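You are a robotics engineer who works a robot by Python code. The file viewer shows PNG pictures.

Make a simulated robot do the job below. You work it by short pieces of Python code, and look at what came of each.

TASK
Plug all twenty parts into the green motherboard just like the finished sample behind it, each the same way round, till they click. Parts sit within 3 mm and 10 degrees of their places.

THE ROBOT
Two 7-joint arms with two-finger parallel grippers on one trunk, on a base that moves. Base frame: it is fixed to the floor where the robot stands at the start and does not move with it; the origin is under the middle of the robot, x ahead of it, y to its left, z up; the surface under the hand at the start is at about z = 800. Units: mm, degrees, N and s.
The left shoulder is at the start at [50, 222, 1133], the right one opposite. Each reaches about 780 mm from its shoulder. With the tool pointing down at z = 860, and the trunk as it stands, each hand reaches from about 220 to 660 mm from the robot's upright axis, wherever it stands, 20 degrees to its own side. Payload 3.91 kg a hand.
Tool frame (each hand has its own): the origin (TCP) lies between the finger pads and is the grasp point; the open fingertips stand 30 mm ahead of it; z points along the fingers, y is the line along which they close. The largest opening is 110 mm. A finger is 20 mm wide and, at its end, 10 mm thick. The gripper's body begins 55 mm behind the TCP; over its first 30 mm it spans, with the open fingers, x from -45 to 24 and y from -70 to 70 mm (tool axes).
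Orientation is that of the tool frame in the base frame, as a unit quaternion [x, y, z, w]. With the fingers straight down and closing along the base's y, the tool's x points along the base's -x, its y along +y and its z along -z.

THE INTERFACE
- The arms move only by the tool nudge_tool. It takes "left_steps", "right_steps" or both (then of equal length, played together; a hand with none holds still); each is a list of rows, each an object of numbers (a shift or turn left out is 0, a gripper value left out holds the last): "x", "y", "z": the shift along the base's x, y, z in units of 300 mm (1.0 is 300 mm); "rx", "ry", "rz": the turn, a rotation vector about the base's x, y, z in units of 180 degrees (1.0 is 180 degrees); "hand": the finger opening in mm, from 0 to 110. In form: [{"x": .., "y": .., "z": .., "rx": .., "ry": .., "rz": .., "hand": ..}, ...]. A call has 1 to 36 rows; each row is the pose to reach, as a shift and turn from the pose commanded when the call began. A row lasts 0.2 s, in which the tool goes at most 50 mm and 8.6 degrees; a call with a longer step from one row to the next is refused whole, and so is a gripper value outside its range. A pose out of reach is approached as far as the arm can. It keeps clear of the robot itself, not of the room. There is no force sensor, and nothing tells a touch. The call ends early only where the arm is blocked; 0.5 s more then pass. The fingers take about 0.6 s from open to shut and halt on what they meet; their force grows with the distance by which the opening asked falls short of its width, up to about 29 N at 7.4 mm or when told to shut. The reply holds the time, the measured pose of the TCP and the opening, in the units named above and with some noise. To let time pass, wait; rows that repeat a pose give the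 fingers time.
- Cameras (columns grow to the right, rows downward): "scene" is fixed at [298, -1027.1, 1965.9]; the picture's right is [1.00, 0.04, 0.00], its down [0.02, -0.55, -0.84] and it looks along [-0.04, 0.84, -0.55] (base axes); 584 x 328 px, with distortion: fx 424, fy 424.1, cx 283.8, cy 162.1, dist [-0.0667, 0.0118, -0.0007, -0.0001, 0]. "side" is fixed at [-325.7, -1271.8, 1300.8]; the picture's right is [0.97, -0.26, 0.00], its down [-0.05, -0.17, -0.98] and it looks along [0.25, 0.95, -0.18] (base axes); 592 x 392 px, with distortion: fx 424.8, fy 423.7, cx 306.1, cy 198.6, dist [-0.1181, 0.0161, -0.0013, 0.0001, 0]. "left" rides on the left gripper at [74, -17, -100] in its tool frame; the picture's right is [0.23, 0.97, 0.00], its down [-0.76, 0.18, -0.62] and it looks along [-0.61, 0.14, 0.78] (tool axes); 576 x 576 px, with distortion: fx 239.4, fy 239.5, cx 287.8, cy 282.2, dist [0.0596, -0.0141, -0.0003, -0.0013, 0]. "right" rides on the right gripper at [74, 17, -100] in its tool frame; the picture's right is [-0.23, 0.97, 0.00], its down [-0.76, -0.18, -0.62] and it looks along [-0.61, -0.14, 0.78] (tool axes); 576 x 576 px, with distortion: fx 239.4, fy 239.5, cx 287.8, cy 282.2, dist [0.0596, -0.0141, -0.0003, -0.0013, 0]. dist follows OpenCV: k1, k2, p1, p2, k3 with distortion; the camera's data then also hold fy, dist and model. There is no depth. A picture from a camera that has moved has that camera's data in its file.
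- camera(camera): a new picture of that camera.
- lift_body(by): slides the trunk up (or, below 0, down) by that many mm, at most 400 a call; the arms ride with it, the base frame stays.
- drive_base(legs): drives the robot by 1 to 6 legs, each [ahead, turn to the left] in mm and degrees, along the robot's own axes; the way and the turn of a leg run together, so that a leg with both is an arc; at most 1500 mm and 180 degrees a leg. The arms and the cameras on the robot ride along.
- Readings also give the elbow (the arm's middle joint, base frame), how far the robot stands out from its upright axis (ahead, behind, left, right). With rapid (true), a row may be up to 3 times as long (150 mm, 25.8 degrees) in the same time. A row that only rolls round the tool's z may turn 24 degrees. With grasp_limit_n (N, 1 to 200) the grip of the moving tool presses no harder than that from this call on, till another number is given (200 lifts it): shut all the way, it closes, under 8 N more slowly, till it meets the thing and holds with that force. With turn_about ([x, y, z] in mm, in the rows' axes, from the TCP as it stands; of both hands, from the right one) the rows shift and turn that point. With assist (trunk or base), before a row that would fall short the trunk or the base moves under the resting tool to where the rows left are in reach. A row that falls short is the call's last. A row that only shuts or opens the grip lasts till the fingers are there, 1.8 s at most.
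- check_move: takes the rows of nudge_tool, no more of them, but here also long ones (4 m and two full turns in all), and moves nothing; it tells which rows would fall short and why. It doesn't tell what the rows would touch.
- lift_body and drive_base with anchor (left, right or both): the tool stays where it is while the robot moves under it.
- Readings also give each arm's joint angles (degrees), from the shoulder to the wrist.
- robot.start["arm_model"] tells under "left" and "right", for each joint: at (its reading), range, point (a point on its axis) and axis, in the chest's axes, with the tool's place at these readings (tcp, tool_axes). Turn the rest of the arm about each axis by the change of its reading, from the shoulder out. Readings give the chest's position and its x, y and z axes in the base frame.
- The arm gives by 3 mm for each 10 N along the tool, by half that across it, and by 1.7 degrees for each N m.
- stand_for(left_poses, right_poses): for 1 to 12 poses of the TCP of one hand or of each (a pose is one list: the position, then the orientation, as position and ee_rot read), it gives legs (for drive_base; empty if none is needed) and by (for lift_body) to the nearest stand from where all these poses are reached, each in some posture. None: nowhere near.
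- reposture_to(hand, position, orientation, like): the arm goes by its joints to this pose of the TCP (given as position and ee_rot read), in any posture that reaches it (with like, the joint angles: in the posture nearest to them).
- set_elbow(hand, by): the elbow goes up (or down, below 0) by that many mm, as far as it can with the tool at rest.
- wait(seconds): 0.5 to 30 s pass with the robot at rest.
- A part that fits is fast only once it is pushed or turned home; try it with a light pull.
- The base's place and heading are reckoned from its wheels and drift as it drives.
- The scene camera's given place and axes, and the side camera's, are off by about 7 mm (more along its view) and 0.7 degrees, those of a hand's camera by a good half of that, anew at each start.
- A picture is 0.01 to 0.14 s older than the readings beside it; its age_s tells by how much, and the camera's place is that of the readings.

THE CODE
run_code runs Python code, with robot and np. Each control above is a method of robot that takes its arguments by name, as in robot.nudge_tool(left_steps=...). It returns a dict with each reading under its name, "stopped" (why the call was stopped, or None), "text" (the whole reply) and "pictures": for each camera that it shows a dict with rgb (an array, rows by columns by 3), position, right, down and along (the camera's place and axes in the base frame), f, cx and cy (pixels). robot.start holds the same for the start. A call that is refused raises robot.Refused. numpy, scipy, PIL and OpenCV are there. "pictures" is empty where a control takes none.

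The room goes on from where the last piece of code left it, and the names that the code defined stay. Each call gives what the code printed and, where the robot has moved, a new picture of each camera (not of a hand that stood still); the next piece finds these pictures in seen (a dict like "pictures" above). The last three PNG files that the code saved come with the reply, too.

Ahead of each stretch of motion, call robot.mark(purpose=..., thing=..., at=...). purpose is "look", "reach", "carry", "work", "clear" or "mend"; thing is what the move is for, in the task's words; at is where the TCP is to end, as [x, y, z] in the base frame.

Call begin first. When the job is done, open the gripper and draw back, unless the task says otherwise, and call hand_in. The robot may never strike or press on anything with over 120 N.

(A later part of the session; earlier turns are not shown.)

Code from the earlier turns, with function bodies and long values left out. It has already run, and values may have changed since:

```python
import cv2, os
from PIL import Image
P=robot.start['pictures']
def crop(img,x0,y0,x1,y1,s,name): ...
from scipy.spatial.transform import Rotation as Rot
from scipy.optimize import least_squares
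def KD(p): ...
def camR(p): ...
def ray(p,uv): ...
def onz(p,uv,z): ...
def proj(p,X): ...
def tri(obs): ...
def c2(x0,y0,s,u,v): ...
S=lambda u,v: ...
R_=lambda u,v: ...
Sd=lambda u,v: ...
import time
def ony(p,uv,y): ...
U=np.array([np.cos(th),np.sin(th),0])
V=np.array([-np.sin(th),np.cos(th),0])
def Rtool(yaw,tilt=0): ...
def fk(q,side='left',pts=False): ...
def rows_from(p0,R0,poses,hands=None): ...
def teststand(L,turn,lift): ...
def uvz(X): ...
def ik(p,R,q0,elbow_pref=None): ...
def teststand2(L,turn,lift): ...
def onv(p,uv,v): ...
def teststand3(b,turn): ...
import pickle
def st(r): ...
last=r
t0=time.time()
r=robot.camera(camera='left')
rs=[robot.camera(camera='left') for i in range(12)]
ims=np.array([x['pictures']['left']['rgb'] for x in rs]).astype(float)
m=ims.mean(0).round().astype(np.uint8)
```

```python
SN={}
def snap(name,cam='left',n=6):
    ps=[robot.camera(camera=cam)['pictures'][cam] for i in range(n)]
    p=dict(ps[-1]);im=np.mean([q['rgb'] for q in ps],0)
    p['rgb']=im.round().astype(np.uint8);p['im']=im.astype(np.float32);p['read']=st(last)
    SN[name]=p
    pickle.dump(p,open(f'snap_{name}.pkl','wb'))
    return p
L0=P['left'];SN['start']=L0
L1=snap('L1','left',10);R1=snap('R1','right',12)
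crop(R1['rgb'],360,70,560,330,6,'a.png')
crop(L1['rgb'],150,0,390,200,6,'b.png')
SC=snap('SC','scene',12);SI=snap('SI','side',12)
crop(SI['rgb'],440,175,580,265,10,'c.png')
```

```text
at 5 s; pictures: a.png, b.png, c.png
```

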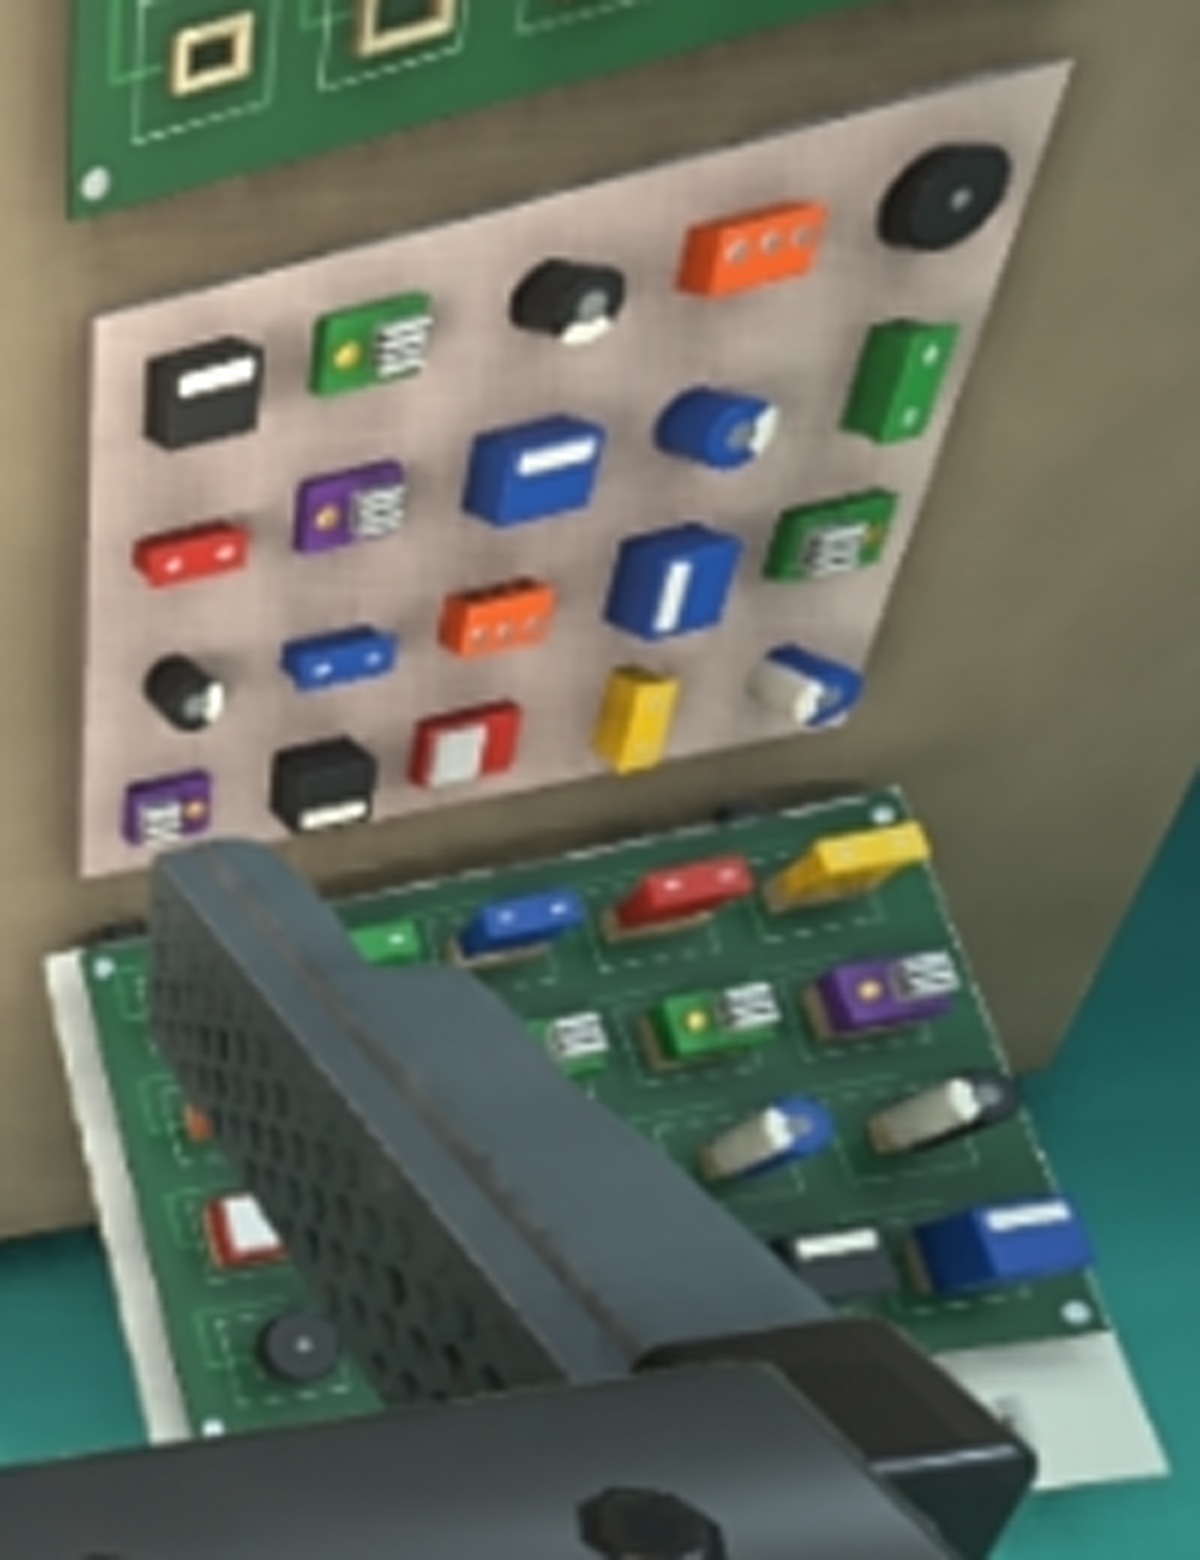

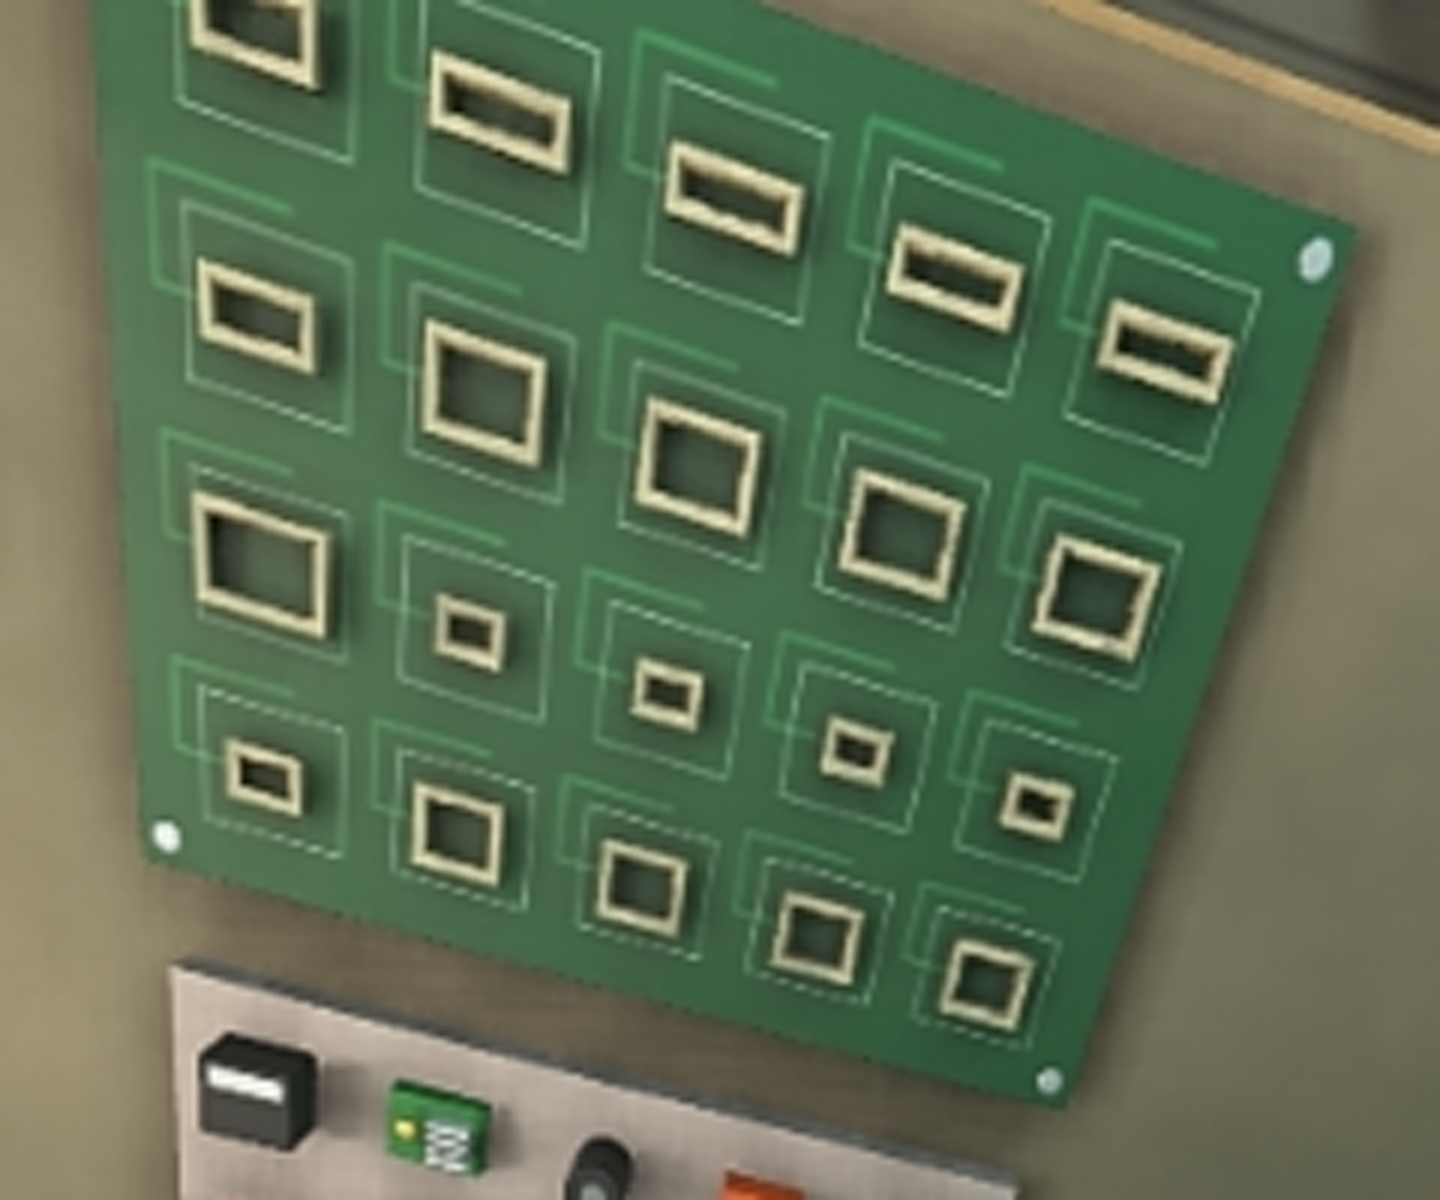

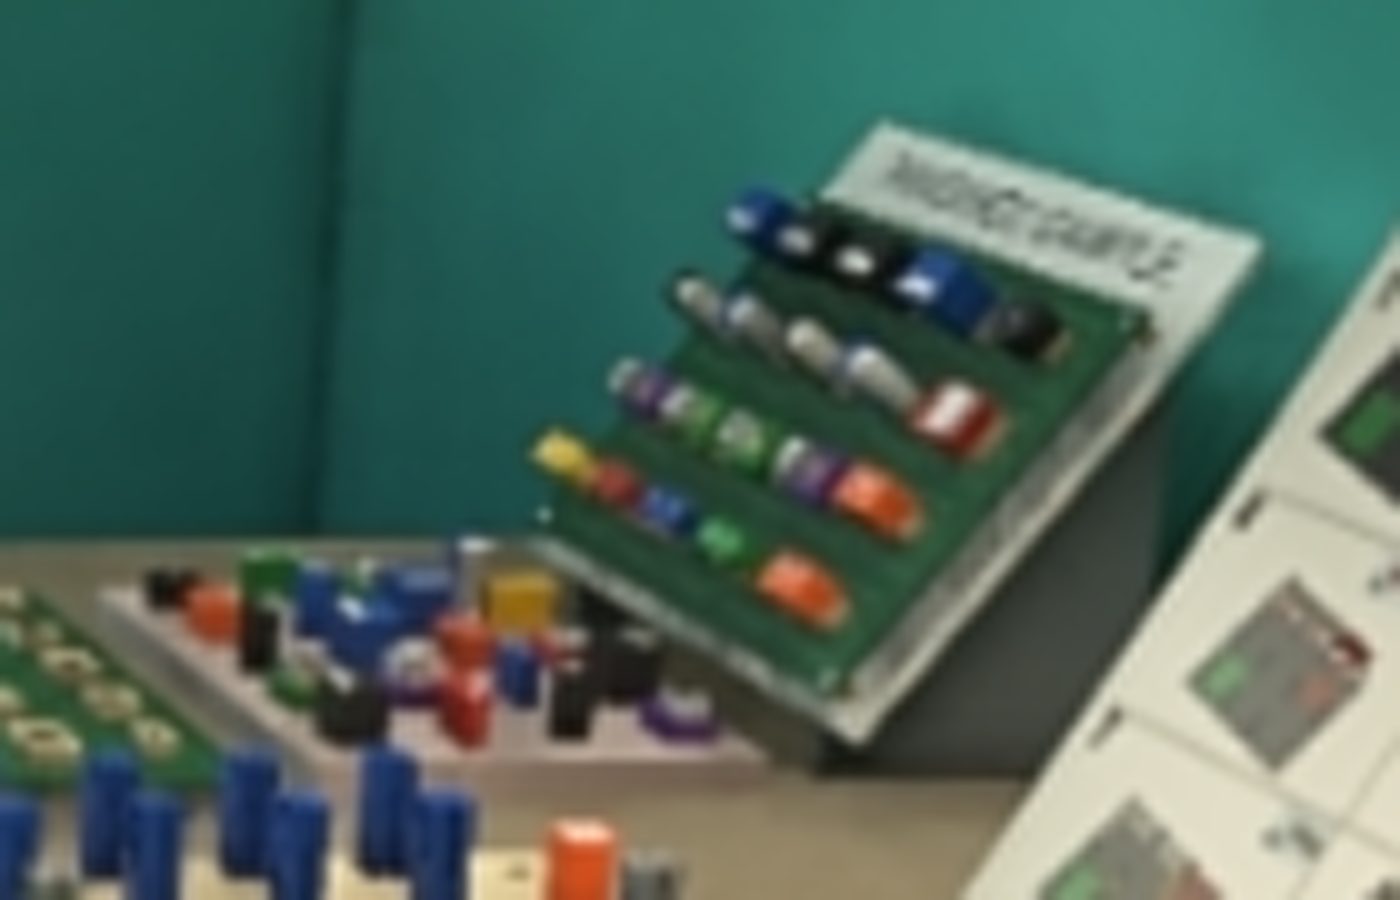

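```python
A=lambda u,v:c2(160,150,7,u,v);B=lambda u,v:c2(360,70,6,u,v);C=lambda u,v:c2(150,0,6,u,v)
def T2(n,a,b):
    X,e=tri([(L1,a),(R1,b)]);print(n,uvz(X)[0],e)
T2('board screw far right',C(167,837),B(95,184))
T2('tray nr',A(130,80),B(95,320))
T2('tray nl',A(1115,340),B(1073,60))
T2('tray fl',A(948,858),B(843,722))
T2('sample screw bl',A(933,965),B(882,815))
T2('sample red dot1',A(666,963),B(673,885))
T2('sample red dot2',A(721,972),B(728,875))
T2('sample led purple',A(800,1138),B(869,990))
T2('sample led green',A(637,1109),B(695,1020))
T2('buzzer',A(995,417),B(960,199))
T2('led g',A(402,267),B(347,355))
T2('led p far',A(264,674),B(194,808))
T2('red dot',A(192,396),B(174,565))
T2('cap',A(622,347),B(594,301))
T2('relay stripe',A(217,211),B(217,376))
T2('term',A(817,370),B(771,242))
T2('switch',A(553,740),B(456,755))
```

```text
board screw far right [609.6  197.51 810.51] [array([-0. , -0.3]), array([0. , 0.3])]
tray nr [642.13 197.45 812.74] [array([-0. , -0.4]), array([0.1, 0.4])]
tray nl [645.41 453.75 811.39] [array([0. , 0.2]), array([-0.1, -0.2])]
tray fl [827.05 453.7  807.63] [array([ 0. , -0.3]), array([0.1, 0.3])]
sample screw bl [849.53 453.53 838.29] [array([-0. , -0.5]), array([0.3, 0.4])]
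sample red dot1 [836.42 365.23 877.58] [array([-0. , -0.5]), array([0.2, 0.4])]
sample red dot2 [837.58 382.33 876.06] [array([-0. , -0.4]), array([0.2, 0.4])]
sample led purple [873.78 415.83 904.62] [array([-0. , -0.6]), array([0.3, 0.5])]
sample led green [872.09 364.79 905.53] [array([-0. , -0.6]), array([0.3, 0.5])]
buzzer [668.74 425.55 824.8 ] [array([0. , 0.2]), array([-0.1, -0.2])]
led g [666.38 266.31 825.27] [array([ 0. , -0.2]), array([0. , 0.2])]
led p far [798.02 231.12 822.82] [array([-0. , -0.5]), array([0.2, 0.4])]
red dot [709.7  216.51 834.71] [array([ 0. , -0.2]), array([0. , 0.2])]
cap [666.65 324.84 841.21] [array([ 0. , -0.3]), array([0. , 0.4])]
relay stripe [659.62 224.99 838.16] [array([0., 0.]), array([-0.,  0.])]
term [665.75 375.27 829.46] [array([0. , 0.2]), array([-0.1, -0.2])]
switch [800.23 318.26 823.24] [array([-0. , -0.6]), array([0.2, 0.6])]
at 5 s; pictures: none, as the robot has not moved
```

```python
def W(u,v,z): return u*U+v*V+np.array([0,0,z],float)
chest=np.array(last['chest position']);Rc=Rot.from_matrix(np.array(last['chest axes']).T)
tgt=W(570,335,1010);Rt=Rtool(-14.5)
q,e,el=ik(Rc.inv().apply(tgt-chest),Rc.inv()*Rt,[90,55,-95,115,87,-85,56]);print(q,e)
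q0=np.array(last['left_joint angles'])
for s in np.linspace(0,1,6):
    p,R,pts=fk(q0+(q-q0)*s,pts=True);print(uvz(Rc.apply(p)+chest)[0],R[:,2],uvz(Rc.apply(pts[3])+chest)[0])
robot.mark(purpose='reach',thing='parts and green motherboard',at=[float(x) for x in tgt])
last=robot.reposture_to(hand='left',position=[float(x) for x in tgt],orientation=[float(x) for x in Rt.as_quat()],like=[float(x) for x in q])
print(last['text'])
L2=snap('L2')
print(L2['position'],tgt)
crop(L2['rgb'],100,0,480,330,4,'a.png')
```

```text
[ 86.57  70.27 -91.09 126.62  86.48 -87.23  56.19] 0.0010498714839248843
[ 575.3   374.31 1173.88] [-0. -0. -1.] [ 338.76  539.47 1371.7 ]
[ 554.56  437.28 1144.31] [ 0.03 -0.04 -1.  ] [ 287.65  566.5  1331.16]
[ 542.56  448.77 1095.84] [ 0.03 -0.12 -0.99] [ 271.61  582.52 1274.99]
[ 547.18  417.99 1050.52] [ 0.   -0.17 -0.98] [ 292.42  586.66 1225.5 ]
[ 559.09  370.   1022.09] [-0.02 -0.14 -0.99] [ 339.39  579.51 1202.11]
[ 570.  335. 1010.] [ 0.  0. -1.] [ 393.39  562.79 1215.15]
clock: 8.5
left_position: [636.0, 180.4, 1008.4]
left_ee_rot: [0.125, 0.992, 0.0, 0.0]
left_finger_gap: 110.1
left_joint angles: [81.9, 69.8, -86.6, 126.4, 85.3, -88.3, 56.3]
left_elbow: [524.0, 445.0, 1209.2]
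right_position: [618.6, -122.4, 1239.7]
right_ee_rot: [0.125, 0.992, -0.001, 0.0]
right_finger_gap: 109.8
right_joint angles: [106.0, 16.0, -71.1, 88.0, -74.1, 113.1, -102.1]
right_elbow: [482.6, -348.4, 1311.4]
trunk travel left (down, up): [-465.0, 17.0]
robot x, y, heading: [234.0, 4.7, -13.9]
stands out: [447.0, 293.0, 557.0, 352.0]
chest position: [236.3, 7.5, 1224.0]
chest axes: [[0.9693, -0.246, -0.0002], [0.246, 0.9693, 0.0], [0.0002, 0.0, 1.0]]
[ 560.   183.1 1110.7] [ 635.72  181.61 1010.  ]
at 8 s; pictures: scene, left, side, a.png
```

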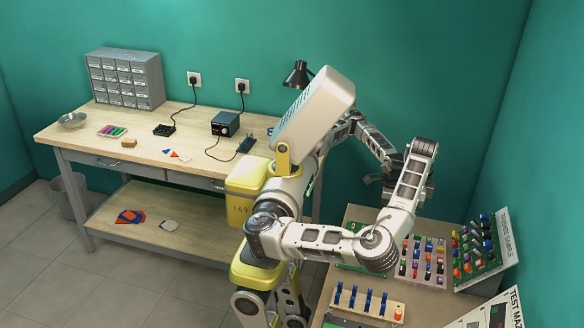

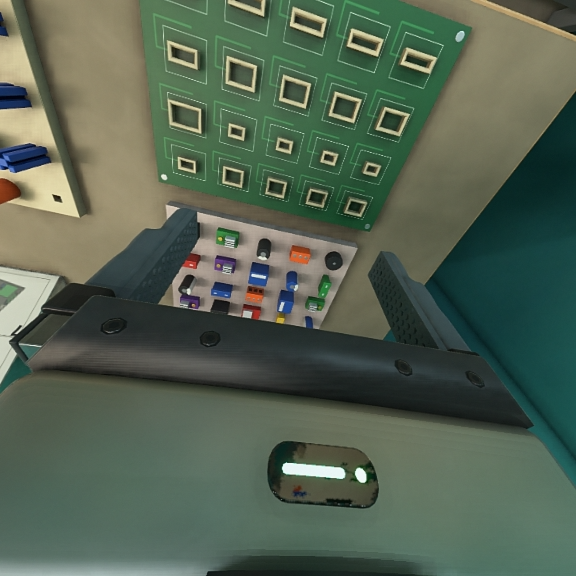

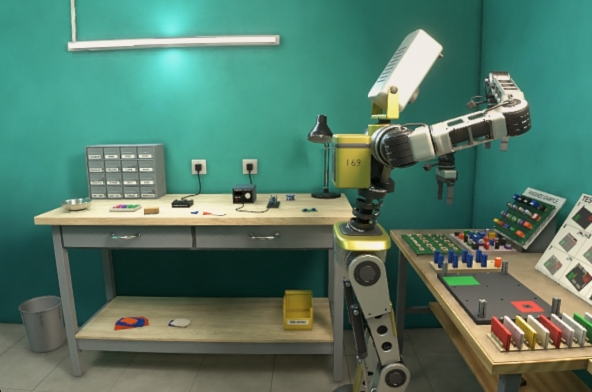

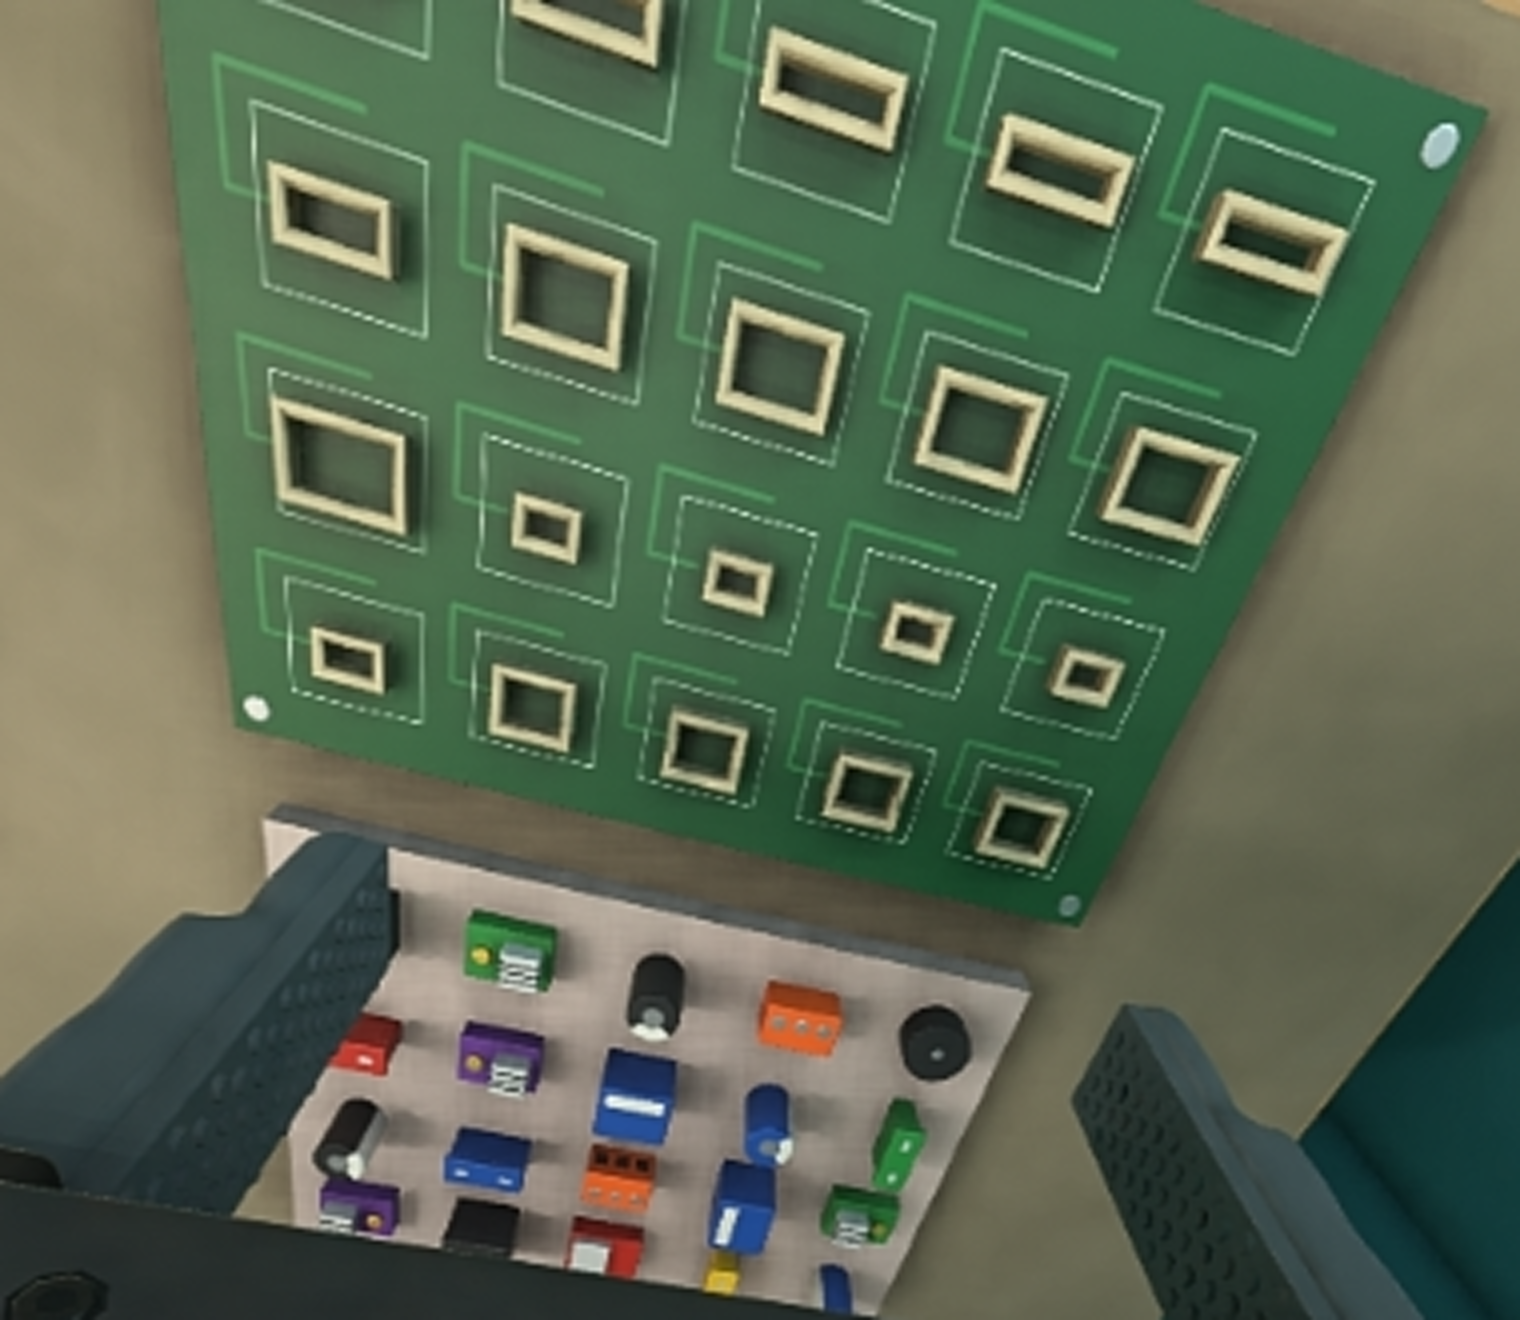

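```python
cmd_p=tgt.copy();cmd_R=Rt
TRACK=[]
def path_rows(wps,vmax=42,amax=8.2,ease=True,blend=0):
    """wps: list of (p,R). returns list of poses along polyline (corners rounded by blend mm)."""
    pts=[(cmd_p,cmd_R)]+list(wps)
    # dense sampling
    Ps=[];Rs=[]
    for (a,Ra),(b,Rb) in zip(pts[:-1],pts[1:]):
        rv=(Rb*Ra.inv()).as_rotvec()
        cost=max(np.linalg.norm(b-a)/vmax,np.degrees(np.linalg.norm(rv))/amax)
        n=max(2,int(cost*40))
        for s in np.linspace(0,1,n,endpoint=False):
            Ps.append(a+(b-a)*s);Rs.append(Rot.from_rotvec(rv*s)*Ra)
    Ps.append(pts[-1][0]);Rs.append(pts[-1][1]);Ps=np.array(Ps);N=len(Ps)
    if blend:
        from scipy.ndimage import uniform_filter1d
        k=int(blend/vmax*40)|1
        Pp=np.r_[2*Ps[0]-Ps[k:0:-1],Ps,2*Ps[-1]-Ps[-2:-k-2:-1]] if N>k+2 else None
        if Pp is not None: Ps=uniform_filter1d(Pp,k,axis=0)[k:-k]
    T=(N-1)/40
    for n in range(max(1,int(np.ceil(T))),60):
        w=np.ones(n)
        if ease and n>=3: w[0]=.6;w[-1]=.4
        if ease and n>=5: w[-2]=.8
        s=np.cumsum(w)/w.sum()
        if w.max()/w.sum()*T<=1.0: break
    idx=np.round(s*(N-1)).astype(int)
    return [(Ps[i],Rs[i]) for i in idx]
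def run(poses,hands=None,**kw):
    global cmd_p,cmd_R,last
    rows=rows_from(cmd_p,cmd_R,poses,hands)
    r=robot.nudge_tool(left_steps=rows,**kw)
    last=r;cmd_p=np.array(poses[-1][0],float);cmd_R=poses[-1][1]
    pm=np.array(r['left_position']);Rm=Rot.from_quat(r['left_ee_rot'])
    TRACK.append(dict(cmd_p=cmd_p,cmd_R=cmd_R.as_quat(),r=st(r),cam={k:v for k,v in r['pictures'].get('left',{}).items() if k!='rgb'}))
    print('t',r['clock'],'cmd',uvz(cmd_p)[0],'err',uvz(pm-cmd_p)[0],'rot',np.degrees((Rm*cmd_R.inv()).as_rotvec()).round(2),'gap',r['left_finger_gap'],'q',np.round(r['left_joint angles']).astype(int),'STOP '+str(r['stopped']) if r['stopped'] else '')
    if r['stopped']: print(r['text'])
    return r
def check(poses):
    return robot.check_move(left_steps=rows_from(cmd_p,cmd_R,poses))['text']
def mark(purpose,thing,at): robot.mark(purpose=purpose,thing=thing,at=[round(float(x),1) for x in at])
def simcam(p,R):
    q=dict(L2);M=R.as_matrix()
    M0=Rot.from_quat(L2['read']['left_ee_rot']).as_matrix()
    q['position']=p+M@np.array([74,-17,-100.])
    for k in('right','down','along'): q[k]=M@M0.T@L2[k]
    return q
Rl=Rtool(-14.5,40);pl=W(850,335,1005)
q=simcam(pl,Rl);print(uvz(q['position']))
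print(proj(q,[W(850,453,838),W(850,197,838),W(985,453,951),W(985,197,951),W(950,425,960),W(950,225,960)]))
tip=pl+Rl.apply([0,0,30]);print(uvz(tip),(uvz(tip)[0]-[850,0,838])@[-.64,0,.77])
ps=path_rows([(pl,Rl)]);print(len(ps),check(ps))
```

```text
[[ 729.03  318.   1034.04]]
[[483.49  78.34]
 [ 86.05 -59.59]
 [371.09 274.09]
 [138.19 228.19]
 [362.5  270.18]
 [153.22 228.62]]
[[869.28 335.   982.02]] 98.55285125797002
8 every row is in reach
at 8 s; pictures: scene, side
```

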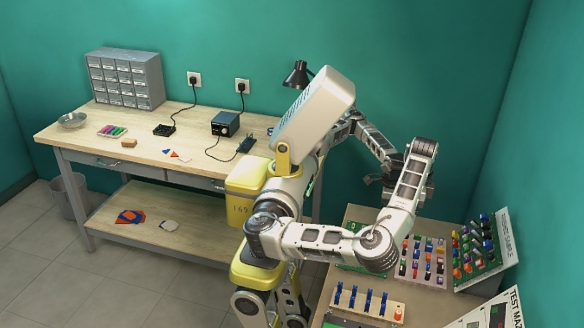

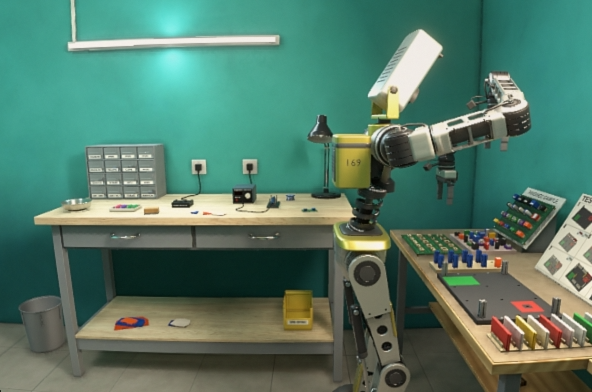

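```python
free=np.array([(0,0),(575,0),(575,350),(470,350),(430,298),(392,250),(380,249),(366,275),(398,340),(160,300),(198,245),(198,207),(180,206),(143,228),(88,282),(0,330)],np.float32)
sp=[W(850+.77*a-.64*h,v,838+.64*a+.77*h) for a in (22,66,110,154) for v in (222,272,322,372,422) for h in (5,28)]
best=[]
for tl in range(20,50,3):
  for u in range(790,880,10):
    for v in range(250,340,10):
      for z in range(985,1060,15):
        R=Rtool(-14.5,tl);p=W(u,v,z);q=simcam(p,R);uv=proj(q,sp)
        m=min(cv2.pointPolygonTest(free,(float(a),float(b)),True) for a,b in uv)
        if m>14: best.append((np.linalg.norm(np.array(sp)-q['position'],axis=1).mean(),tl,u,v,z,m))
best.sort();print(best[:8])
```

```text
[(np.float64(280.0732878415157), 41, 830, 270, 1045, 14.113598984271635), (np.float64(284.49934352738956), 44, 820, 270, 1045, 14.501573716786751), (np.float64(286.8603914424518), 47, 820, 250, 1045, 17.647678941344374), (np.float64(289.14010190566853), 47, 810, 270, 1045, 15.645463927057545), (np.float64(291.56131689307756), 47, 810, 260, 1045, 18.444542789780037), (np.float64(294.2901853139549), 47, 810, 250, 1045, 15.018029662132365), (np.float64(299.1992235645405), 47, 800, 260, 1045, 15.11399536456101)]
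at 8 s; pictures: none, as the robot has not moved
```

```python
Rl=Rtool(-14.5,41);pl=W(835,272,1035)
mark('look','finished sample',pl)
run(path_rows([(pl,Rl)]))
L3=snap('L3',n=12)
crop(L3['rgb'],150,0,520,300,4,'a.png')
```

```text
t 10.6 cmd [ 835.  272. 1035.] err [ 2.09 -2.11 -1.1 ] rot [0.23 0.01 0.1 ] gap 110.1 q [ 82  42 -87  91  50 -63  58]
at 11 s; pictures: scene, left, side, a.png
```

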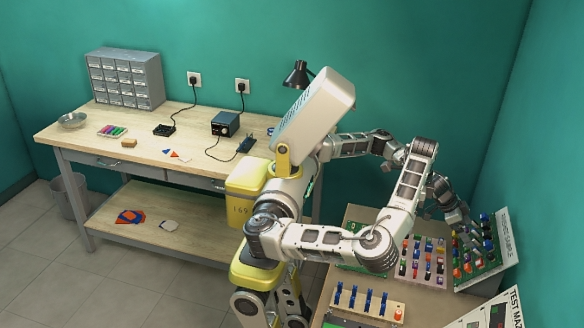

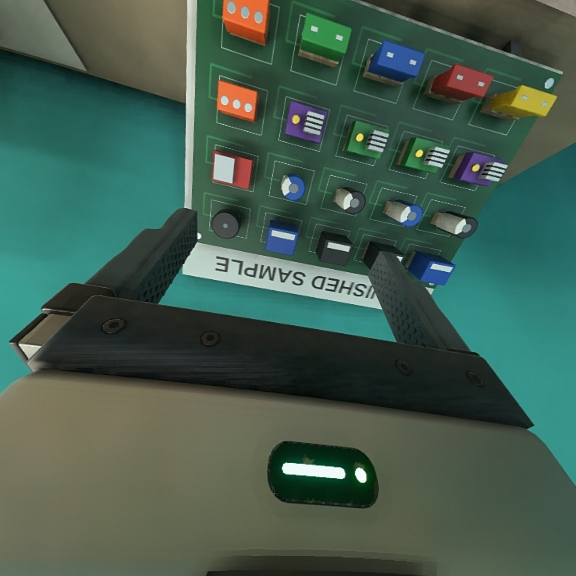

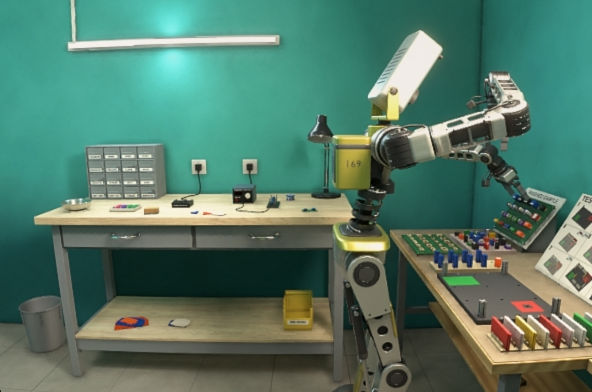

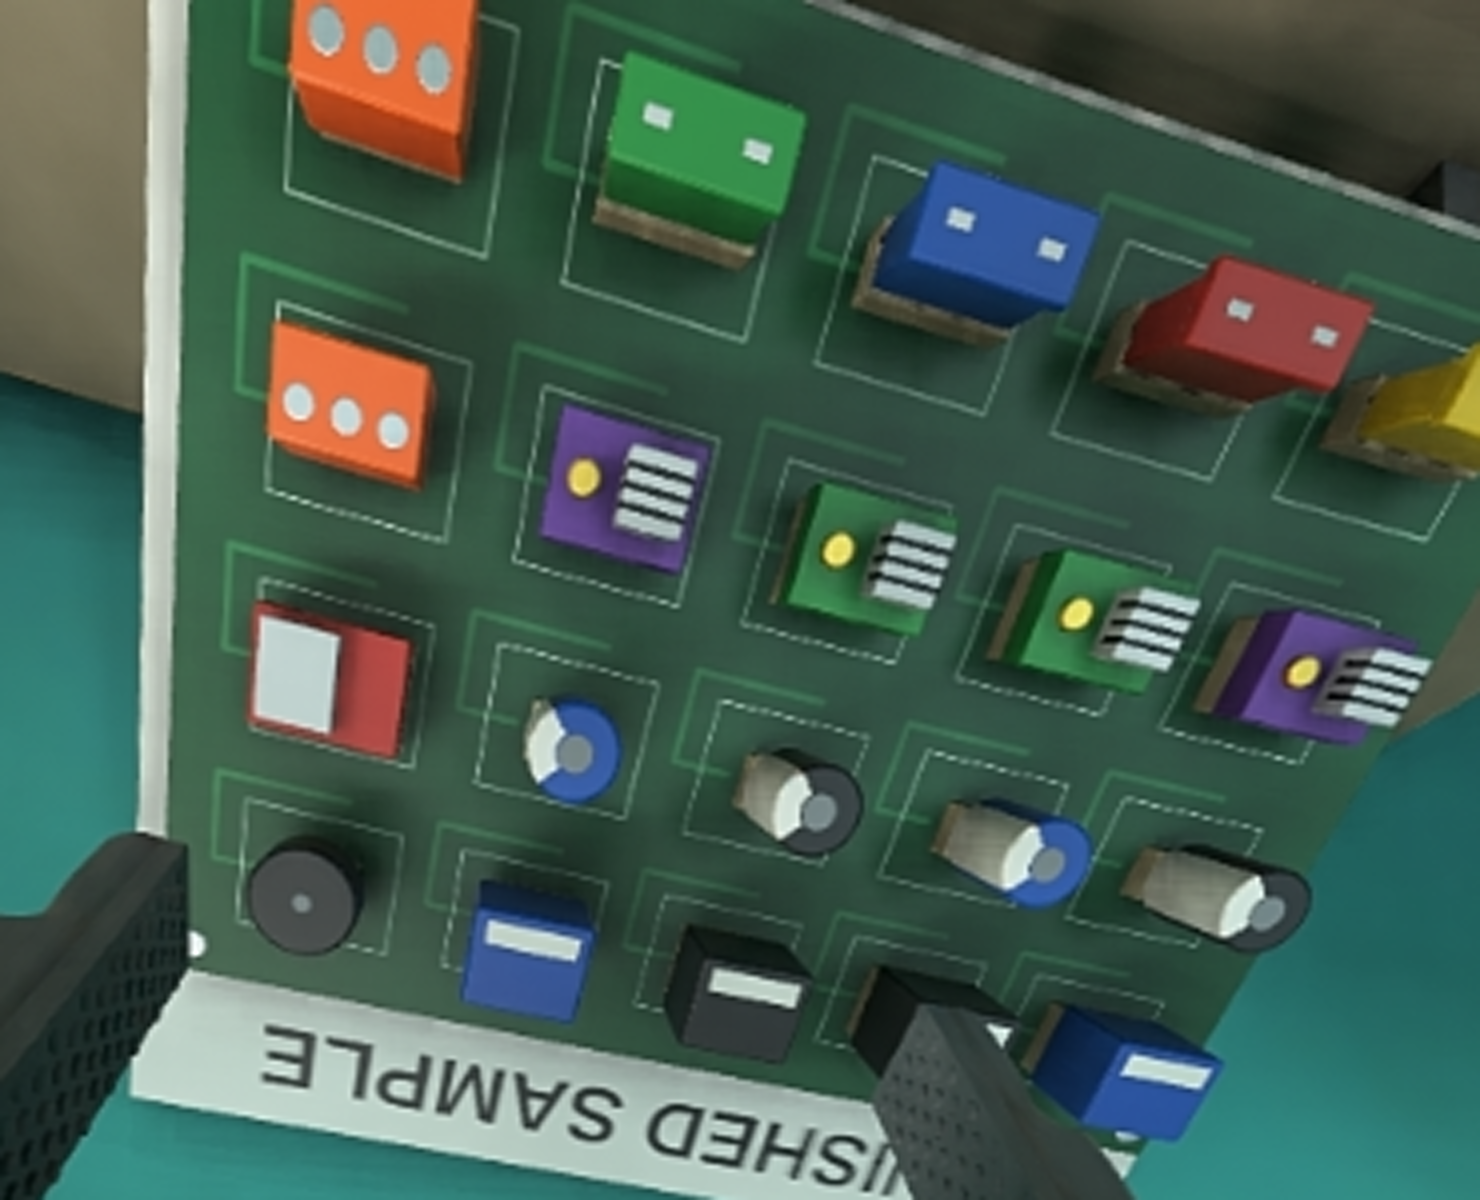

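```python
def rectify(p,u0,u1,v0,v1,z,s=5,fr=None):
    # image rows: u grows downward; columns: v grows to the right (as the hand camera sees it)
    uu,vv=np.meshgrid(np.arange(u0,u1,1/s),np.arange(v0,v1,1/s),indexing='ij')
    if fr is None: X=uu[...,None]*U+vv[...,None]*V+np.array([0,0,z])
    else: X=fr(np.stack([uu,vv,np.full_like(uu,z)],-1).reshape(-1,3))
    m=projf(p,X.reshape(-1,3)).reshape(*uu.shape,2).astype(np.float32)
    return cv2.remap(p['rgb'],m[...,0],m[...,1],cv2.INTER_CUBIC)
def projc(Xc,p=None):
    p=p or L2
    k1,k2,p1,p2,k3=p['dist'];x=Xc[...,0]/Xc[...,2];y=Xc[...,1]/Xc[...,2];r2=x*x+y*y
    f=1+k1*r2+k2*r2*r2
    return np.stack([p['f']*(x*f+2*p1*x*y+p2*(r2+2*x*x))+p['cx'],p['fy']*(y*f+p1*(r2+2*y*y)+2*p2*x*y)+p['cy']],-1)
def projf(p,X): return projc((np.asarray(X,float)-p['position'])@camR(p),p)
a=rectify(L2,420,630,180,470,810,5);Image.fromarray(a).save('a.png')
a=rectify(L1,420,630,180,470,810,5);Image.fromarray(a).save('b.png')
```

```text
at 11 s; pictures: a.png, b.png
```

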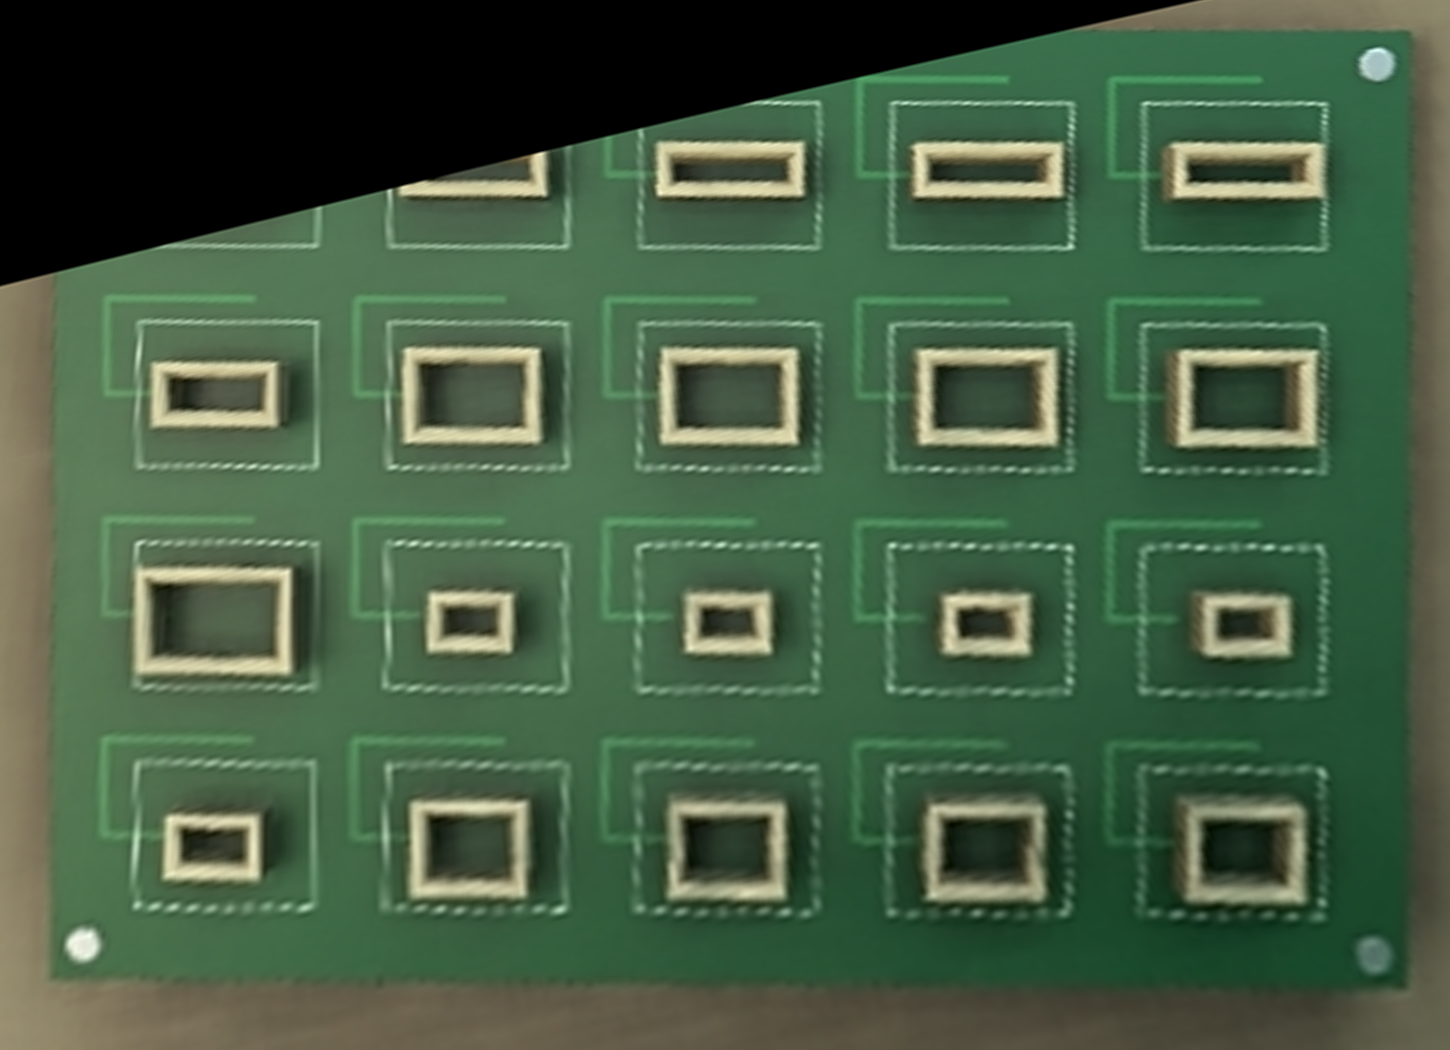

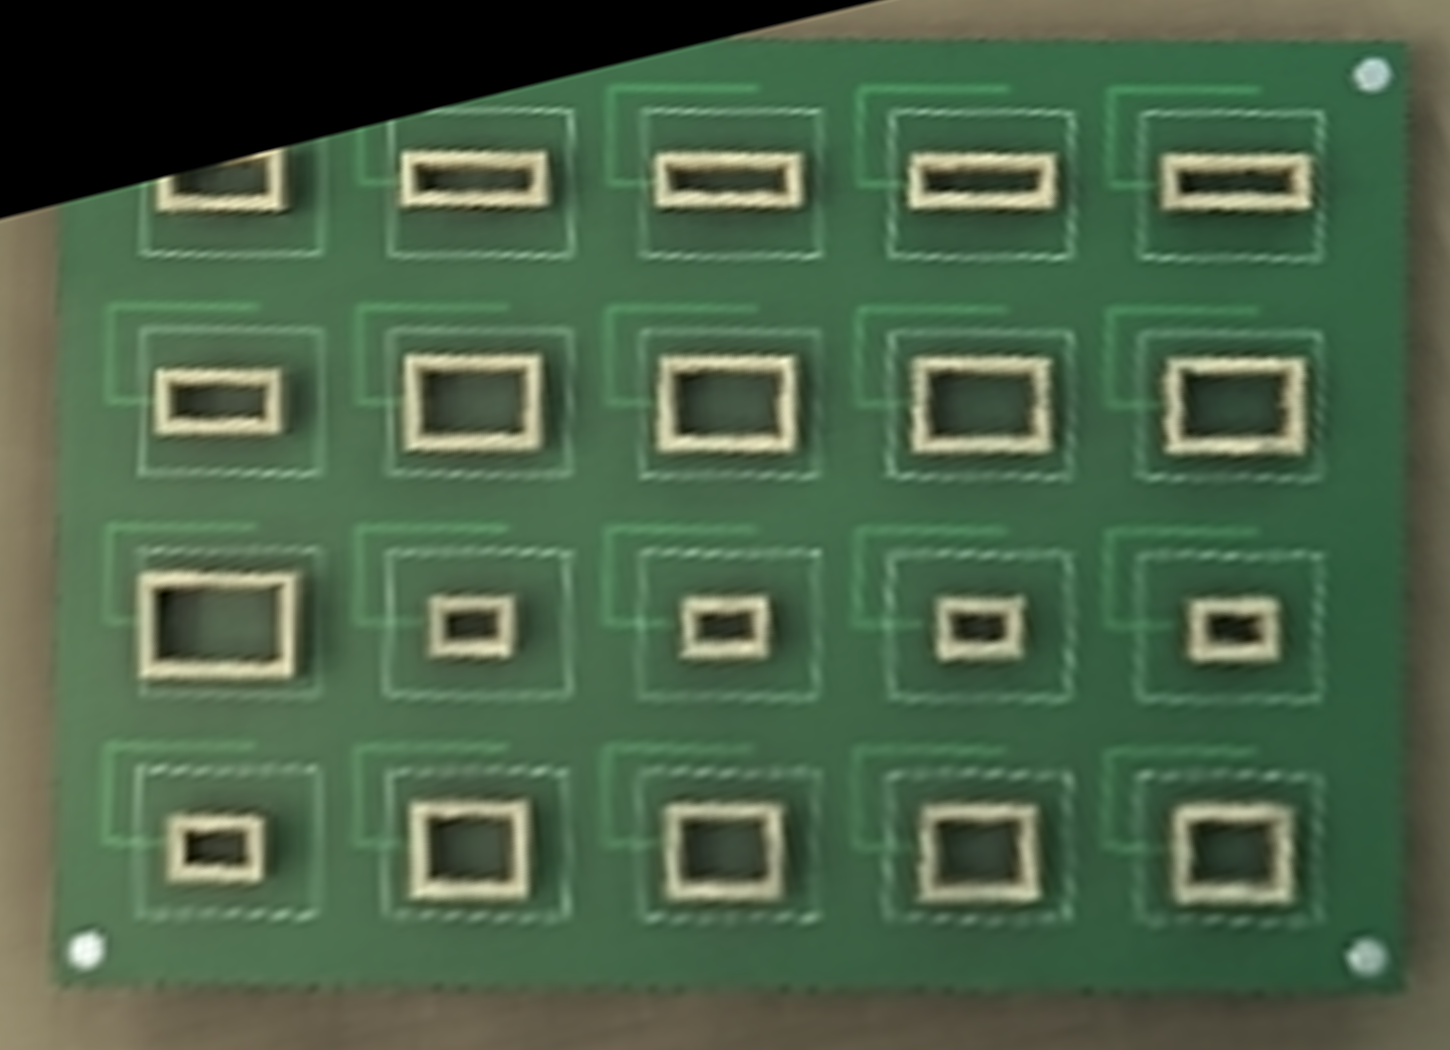

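```python
from scipy.ndimage import map_coordinates
AS=[-66,-22,22,66];BS=[-100,-50,0,50,100]
def line_pts(ha=14.5,hb=18,step=1.5):
    X=[];T=[];ID=[]
    for i,a in enumerate(AS):
        for j,b in enumerate(BS):
            for s in(-1,1):
                for t in np.arange(-hb+2,hb-1.9,step): X.append([a+s*ha,b+t,0]);T.append([0,1,0]);ID.append((i,j,0,s))
                for t in np.arange(-ha+2,ha-1.9,step): X.append([a+t,b+s*hb,0]);T.append([1,0,0]);ID.append((i,j,1,s))
    return np.array(X,float),np.array(T,float),np.array(ID)
LX,LT,LID=line_pts()
def H(R,t):
    T=np.eye(4);T[:3,:3]=R.as_matrix() if isinstance(R,Rot) else R;T[:3,3]=t;return T
def Hv(x): return H(Rot.from_rotvec(np.radians(x[3:6])),x[:3])
def vH(T): return np.r_[T[:3,3],np.degrees(Rot.from_matrix(T[:3,:3]).as_rotvec())]
def ap(T,X): return np.asarray(X,float)@T[:3,:3].T+T[:3,3]
inv=np.linalg.inv
def camH(p):
    u_,s_,v_=np.linalg.svd(camR(p));return H(u_@v_,p['position'])
def find_lines(p,Tcb,r,X=None,T=None):
    X=LX if X is None else X;T=LT if T is None else T
    im=p.get('im',p['rgb'].astype(np.float32))
    Xc=ap(Tcb,X);uv=projc(Xc,p);t=projc(ap(Tcb,X+T*.5),p)-uv;t/=np.linalg.norm(t,axis=1)[:,None];n=np.c_[-t[:,1],t[:,0]]
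    ok=(Xc[:,2]>20)&(uv[:,0]>6)&(uv[:,0]<569)&(uv[:,1]>6)&(uv[:,1]<360)&(np.hypot(Xc[:,0],Xc[:,1])<1.7*Xc[:,2])
    idx=np.where(ok)[0];s=np.arange(-r-3,r+3.01,.25)
    prof=0
    for k in(-1,0,1):
        q=uv[idx,None,:]+s[None,:,None]*n[idx,None,:]+k*t[idx,None,:]
        prof=prof+np.stack([map_coordinates(im[...,c],[q[...,1],q[...,0]],order=1,mode='nearest') for c in range(3)],-1)/3
    w=prof[...,0]*.5+prof[...,2]*.5;d=10
    resp=w[:,d:-d]-np.maximum(w[:,:-2*d],w[:,2*d:])
    k=resp.argmax(1)+d;ii=np.arange(len(idx));c=resp.max(1)
    l=prof[ii,k-d];rr=prof[ii,k+d];pk=prof[ii,k]
    green=lambda x:(x[:,1]>x[:,0]*1.18)&(x[:,1]>x[:,2]*1.1)
    dpk=pk-(l+rr)/2
    good=(c>14)&green(l)&green(rr)&(np.abs(l-rr).max(1)<22)&(dpk[:,2]>.6*dpk[:,0])&(dpk[:,0]>.75*dpk[:,1])
    win=np.arange(-7,8);ww=w[ii[:,None],k[:,None]+win]-np.maximum(w[ii,k-d],w[ii,k+d])[:,None]-.25*c[:,None];ww=np.clip(ww,0,None)
    off=s[k]+(ww*win*.25).sum(1)/(ww.sum(1)+1e-9)
    idx=idx[good];return idx,uv[idx]+off[good,None]*n[idx],n[idx]
def fit_board(p,Tcb,rs=(6,3,1.5,1.5),wrot=0.5,wpos=0.05):
    T0=Tcb.copy();x=np.zeros(6)
    for r in rs:
        idx,m,n=find_lines(p,Hv(x)@T0,r)
        def f(x): return np.r_[((projc(ap(Hv(x)@T0,LX[idx]),p)-m)*n).sum(1),x[:3]*wpos,x[3:]*wrot]
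        sol=least_squares(f,x,loss='cauchy',f_scale=max(.3,r/4));x=sol.x
    res=sol.fun[:-6];inl=np.abs(res)<.8
    return Hv(x)@T0,dict(idx=idx[inl],m=m[inl],n=n[inl],rms=res[inl].std(),N=inl.sum(),res=res[inl],J=sol.jac)
TW=H(Rot.from_euler('z',-14.5,degrees=True),[0,0,0])   # uvz -> base
TB=TW@H(Rot.from_euler('z',-0.3,degrees=True),[521.5,326,810])
FB={}
for nme in('L1','L2','start','R1'):
    p=SN[nme];T,info=fit_board(p,inv(camH(p))@TB,rs=(4,3,2,1.5,1.5) if nme!='start' else (3,2,1.5,1.5));FB[nme]=(T,info)
    print(nme,info['N'],round(info['rms'],3),vH(inv(TW)@camH(p)@T))
    I=LID[info['idx']]
def overlay(p,pts_list,box,s,name=None,img=None):
    x0,y0,x1,y1=box
    c=cv2.resize(p['rgb'][y0:y1,x0:x1],None,fx=s,fy=s,interpolation=cv2.INTER_CUBIC)
    for uv,col in pts_list:
        for a,b in (np.asarray(uv).reshape(-1,2)-[x0,y0]+.5)*s-.5:
            if -10<a<5000 and -10<b<5000: cv2.circle(c,(int(round(a*16)),int(round(b*16))),16,col,-1,cv2.LINE_AA,4)
    if name: Image.fromarray(c).save(name)
    return c
T,info=FB['L2'];overlay(L2,[(projc(ap(T,LX[info['idx']])),(255,0,0))],(130,0,480,240),4,'a.png');
# refine silk dims
for nme in('L1','L2'):
    T,info=FB[nme];idx=info['idx'];p=SN[nme]
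    def f(x):
        X=LX[idx].copy();I=LID[idx]
        X[:,0]+=np.where(I[:,2]==0,I[:,3]*x[6],0)+(I[:,0]-1.5)*x[8];X[:,1]+=np.where(I[:,2]==1,I[:,3]*x[7],0)
        return ((projc(ap(Hv(x[:6])@T,X),p)-info['m'])*info['n']).sum(1)
    s=least_squares(f,np.zeros(9));print(s.x,s.fun.std())
```

```text
L1 1047 0.16 [522.69 325.84 810.49   0.47  -0.37  -0.25]
L2 1168 0.191 [521.11 325.6  811.72   0.47  -0.17  -0.22]
start 290 0.208 [520.22 326.46 811.46   0.29  -0.29  -0.36]
R1 507 0.177 [523.55 327.94 808.1    0.23   0.12  -0.85]
[ 0.15 -0.16  0.26  0.   -0.02 -0.01 -0.07 -0.13  0.07] 0.13343740637224924
[-0.51  0.03 -0.14 -0.01  0.07  0.05 -0.1  -0.2  -0.01] 0.11697259079240065
at 11 s; pictures: a.png
```

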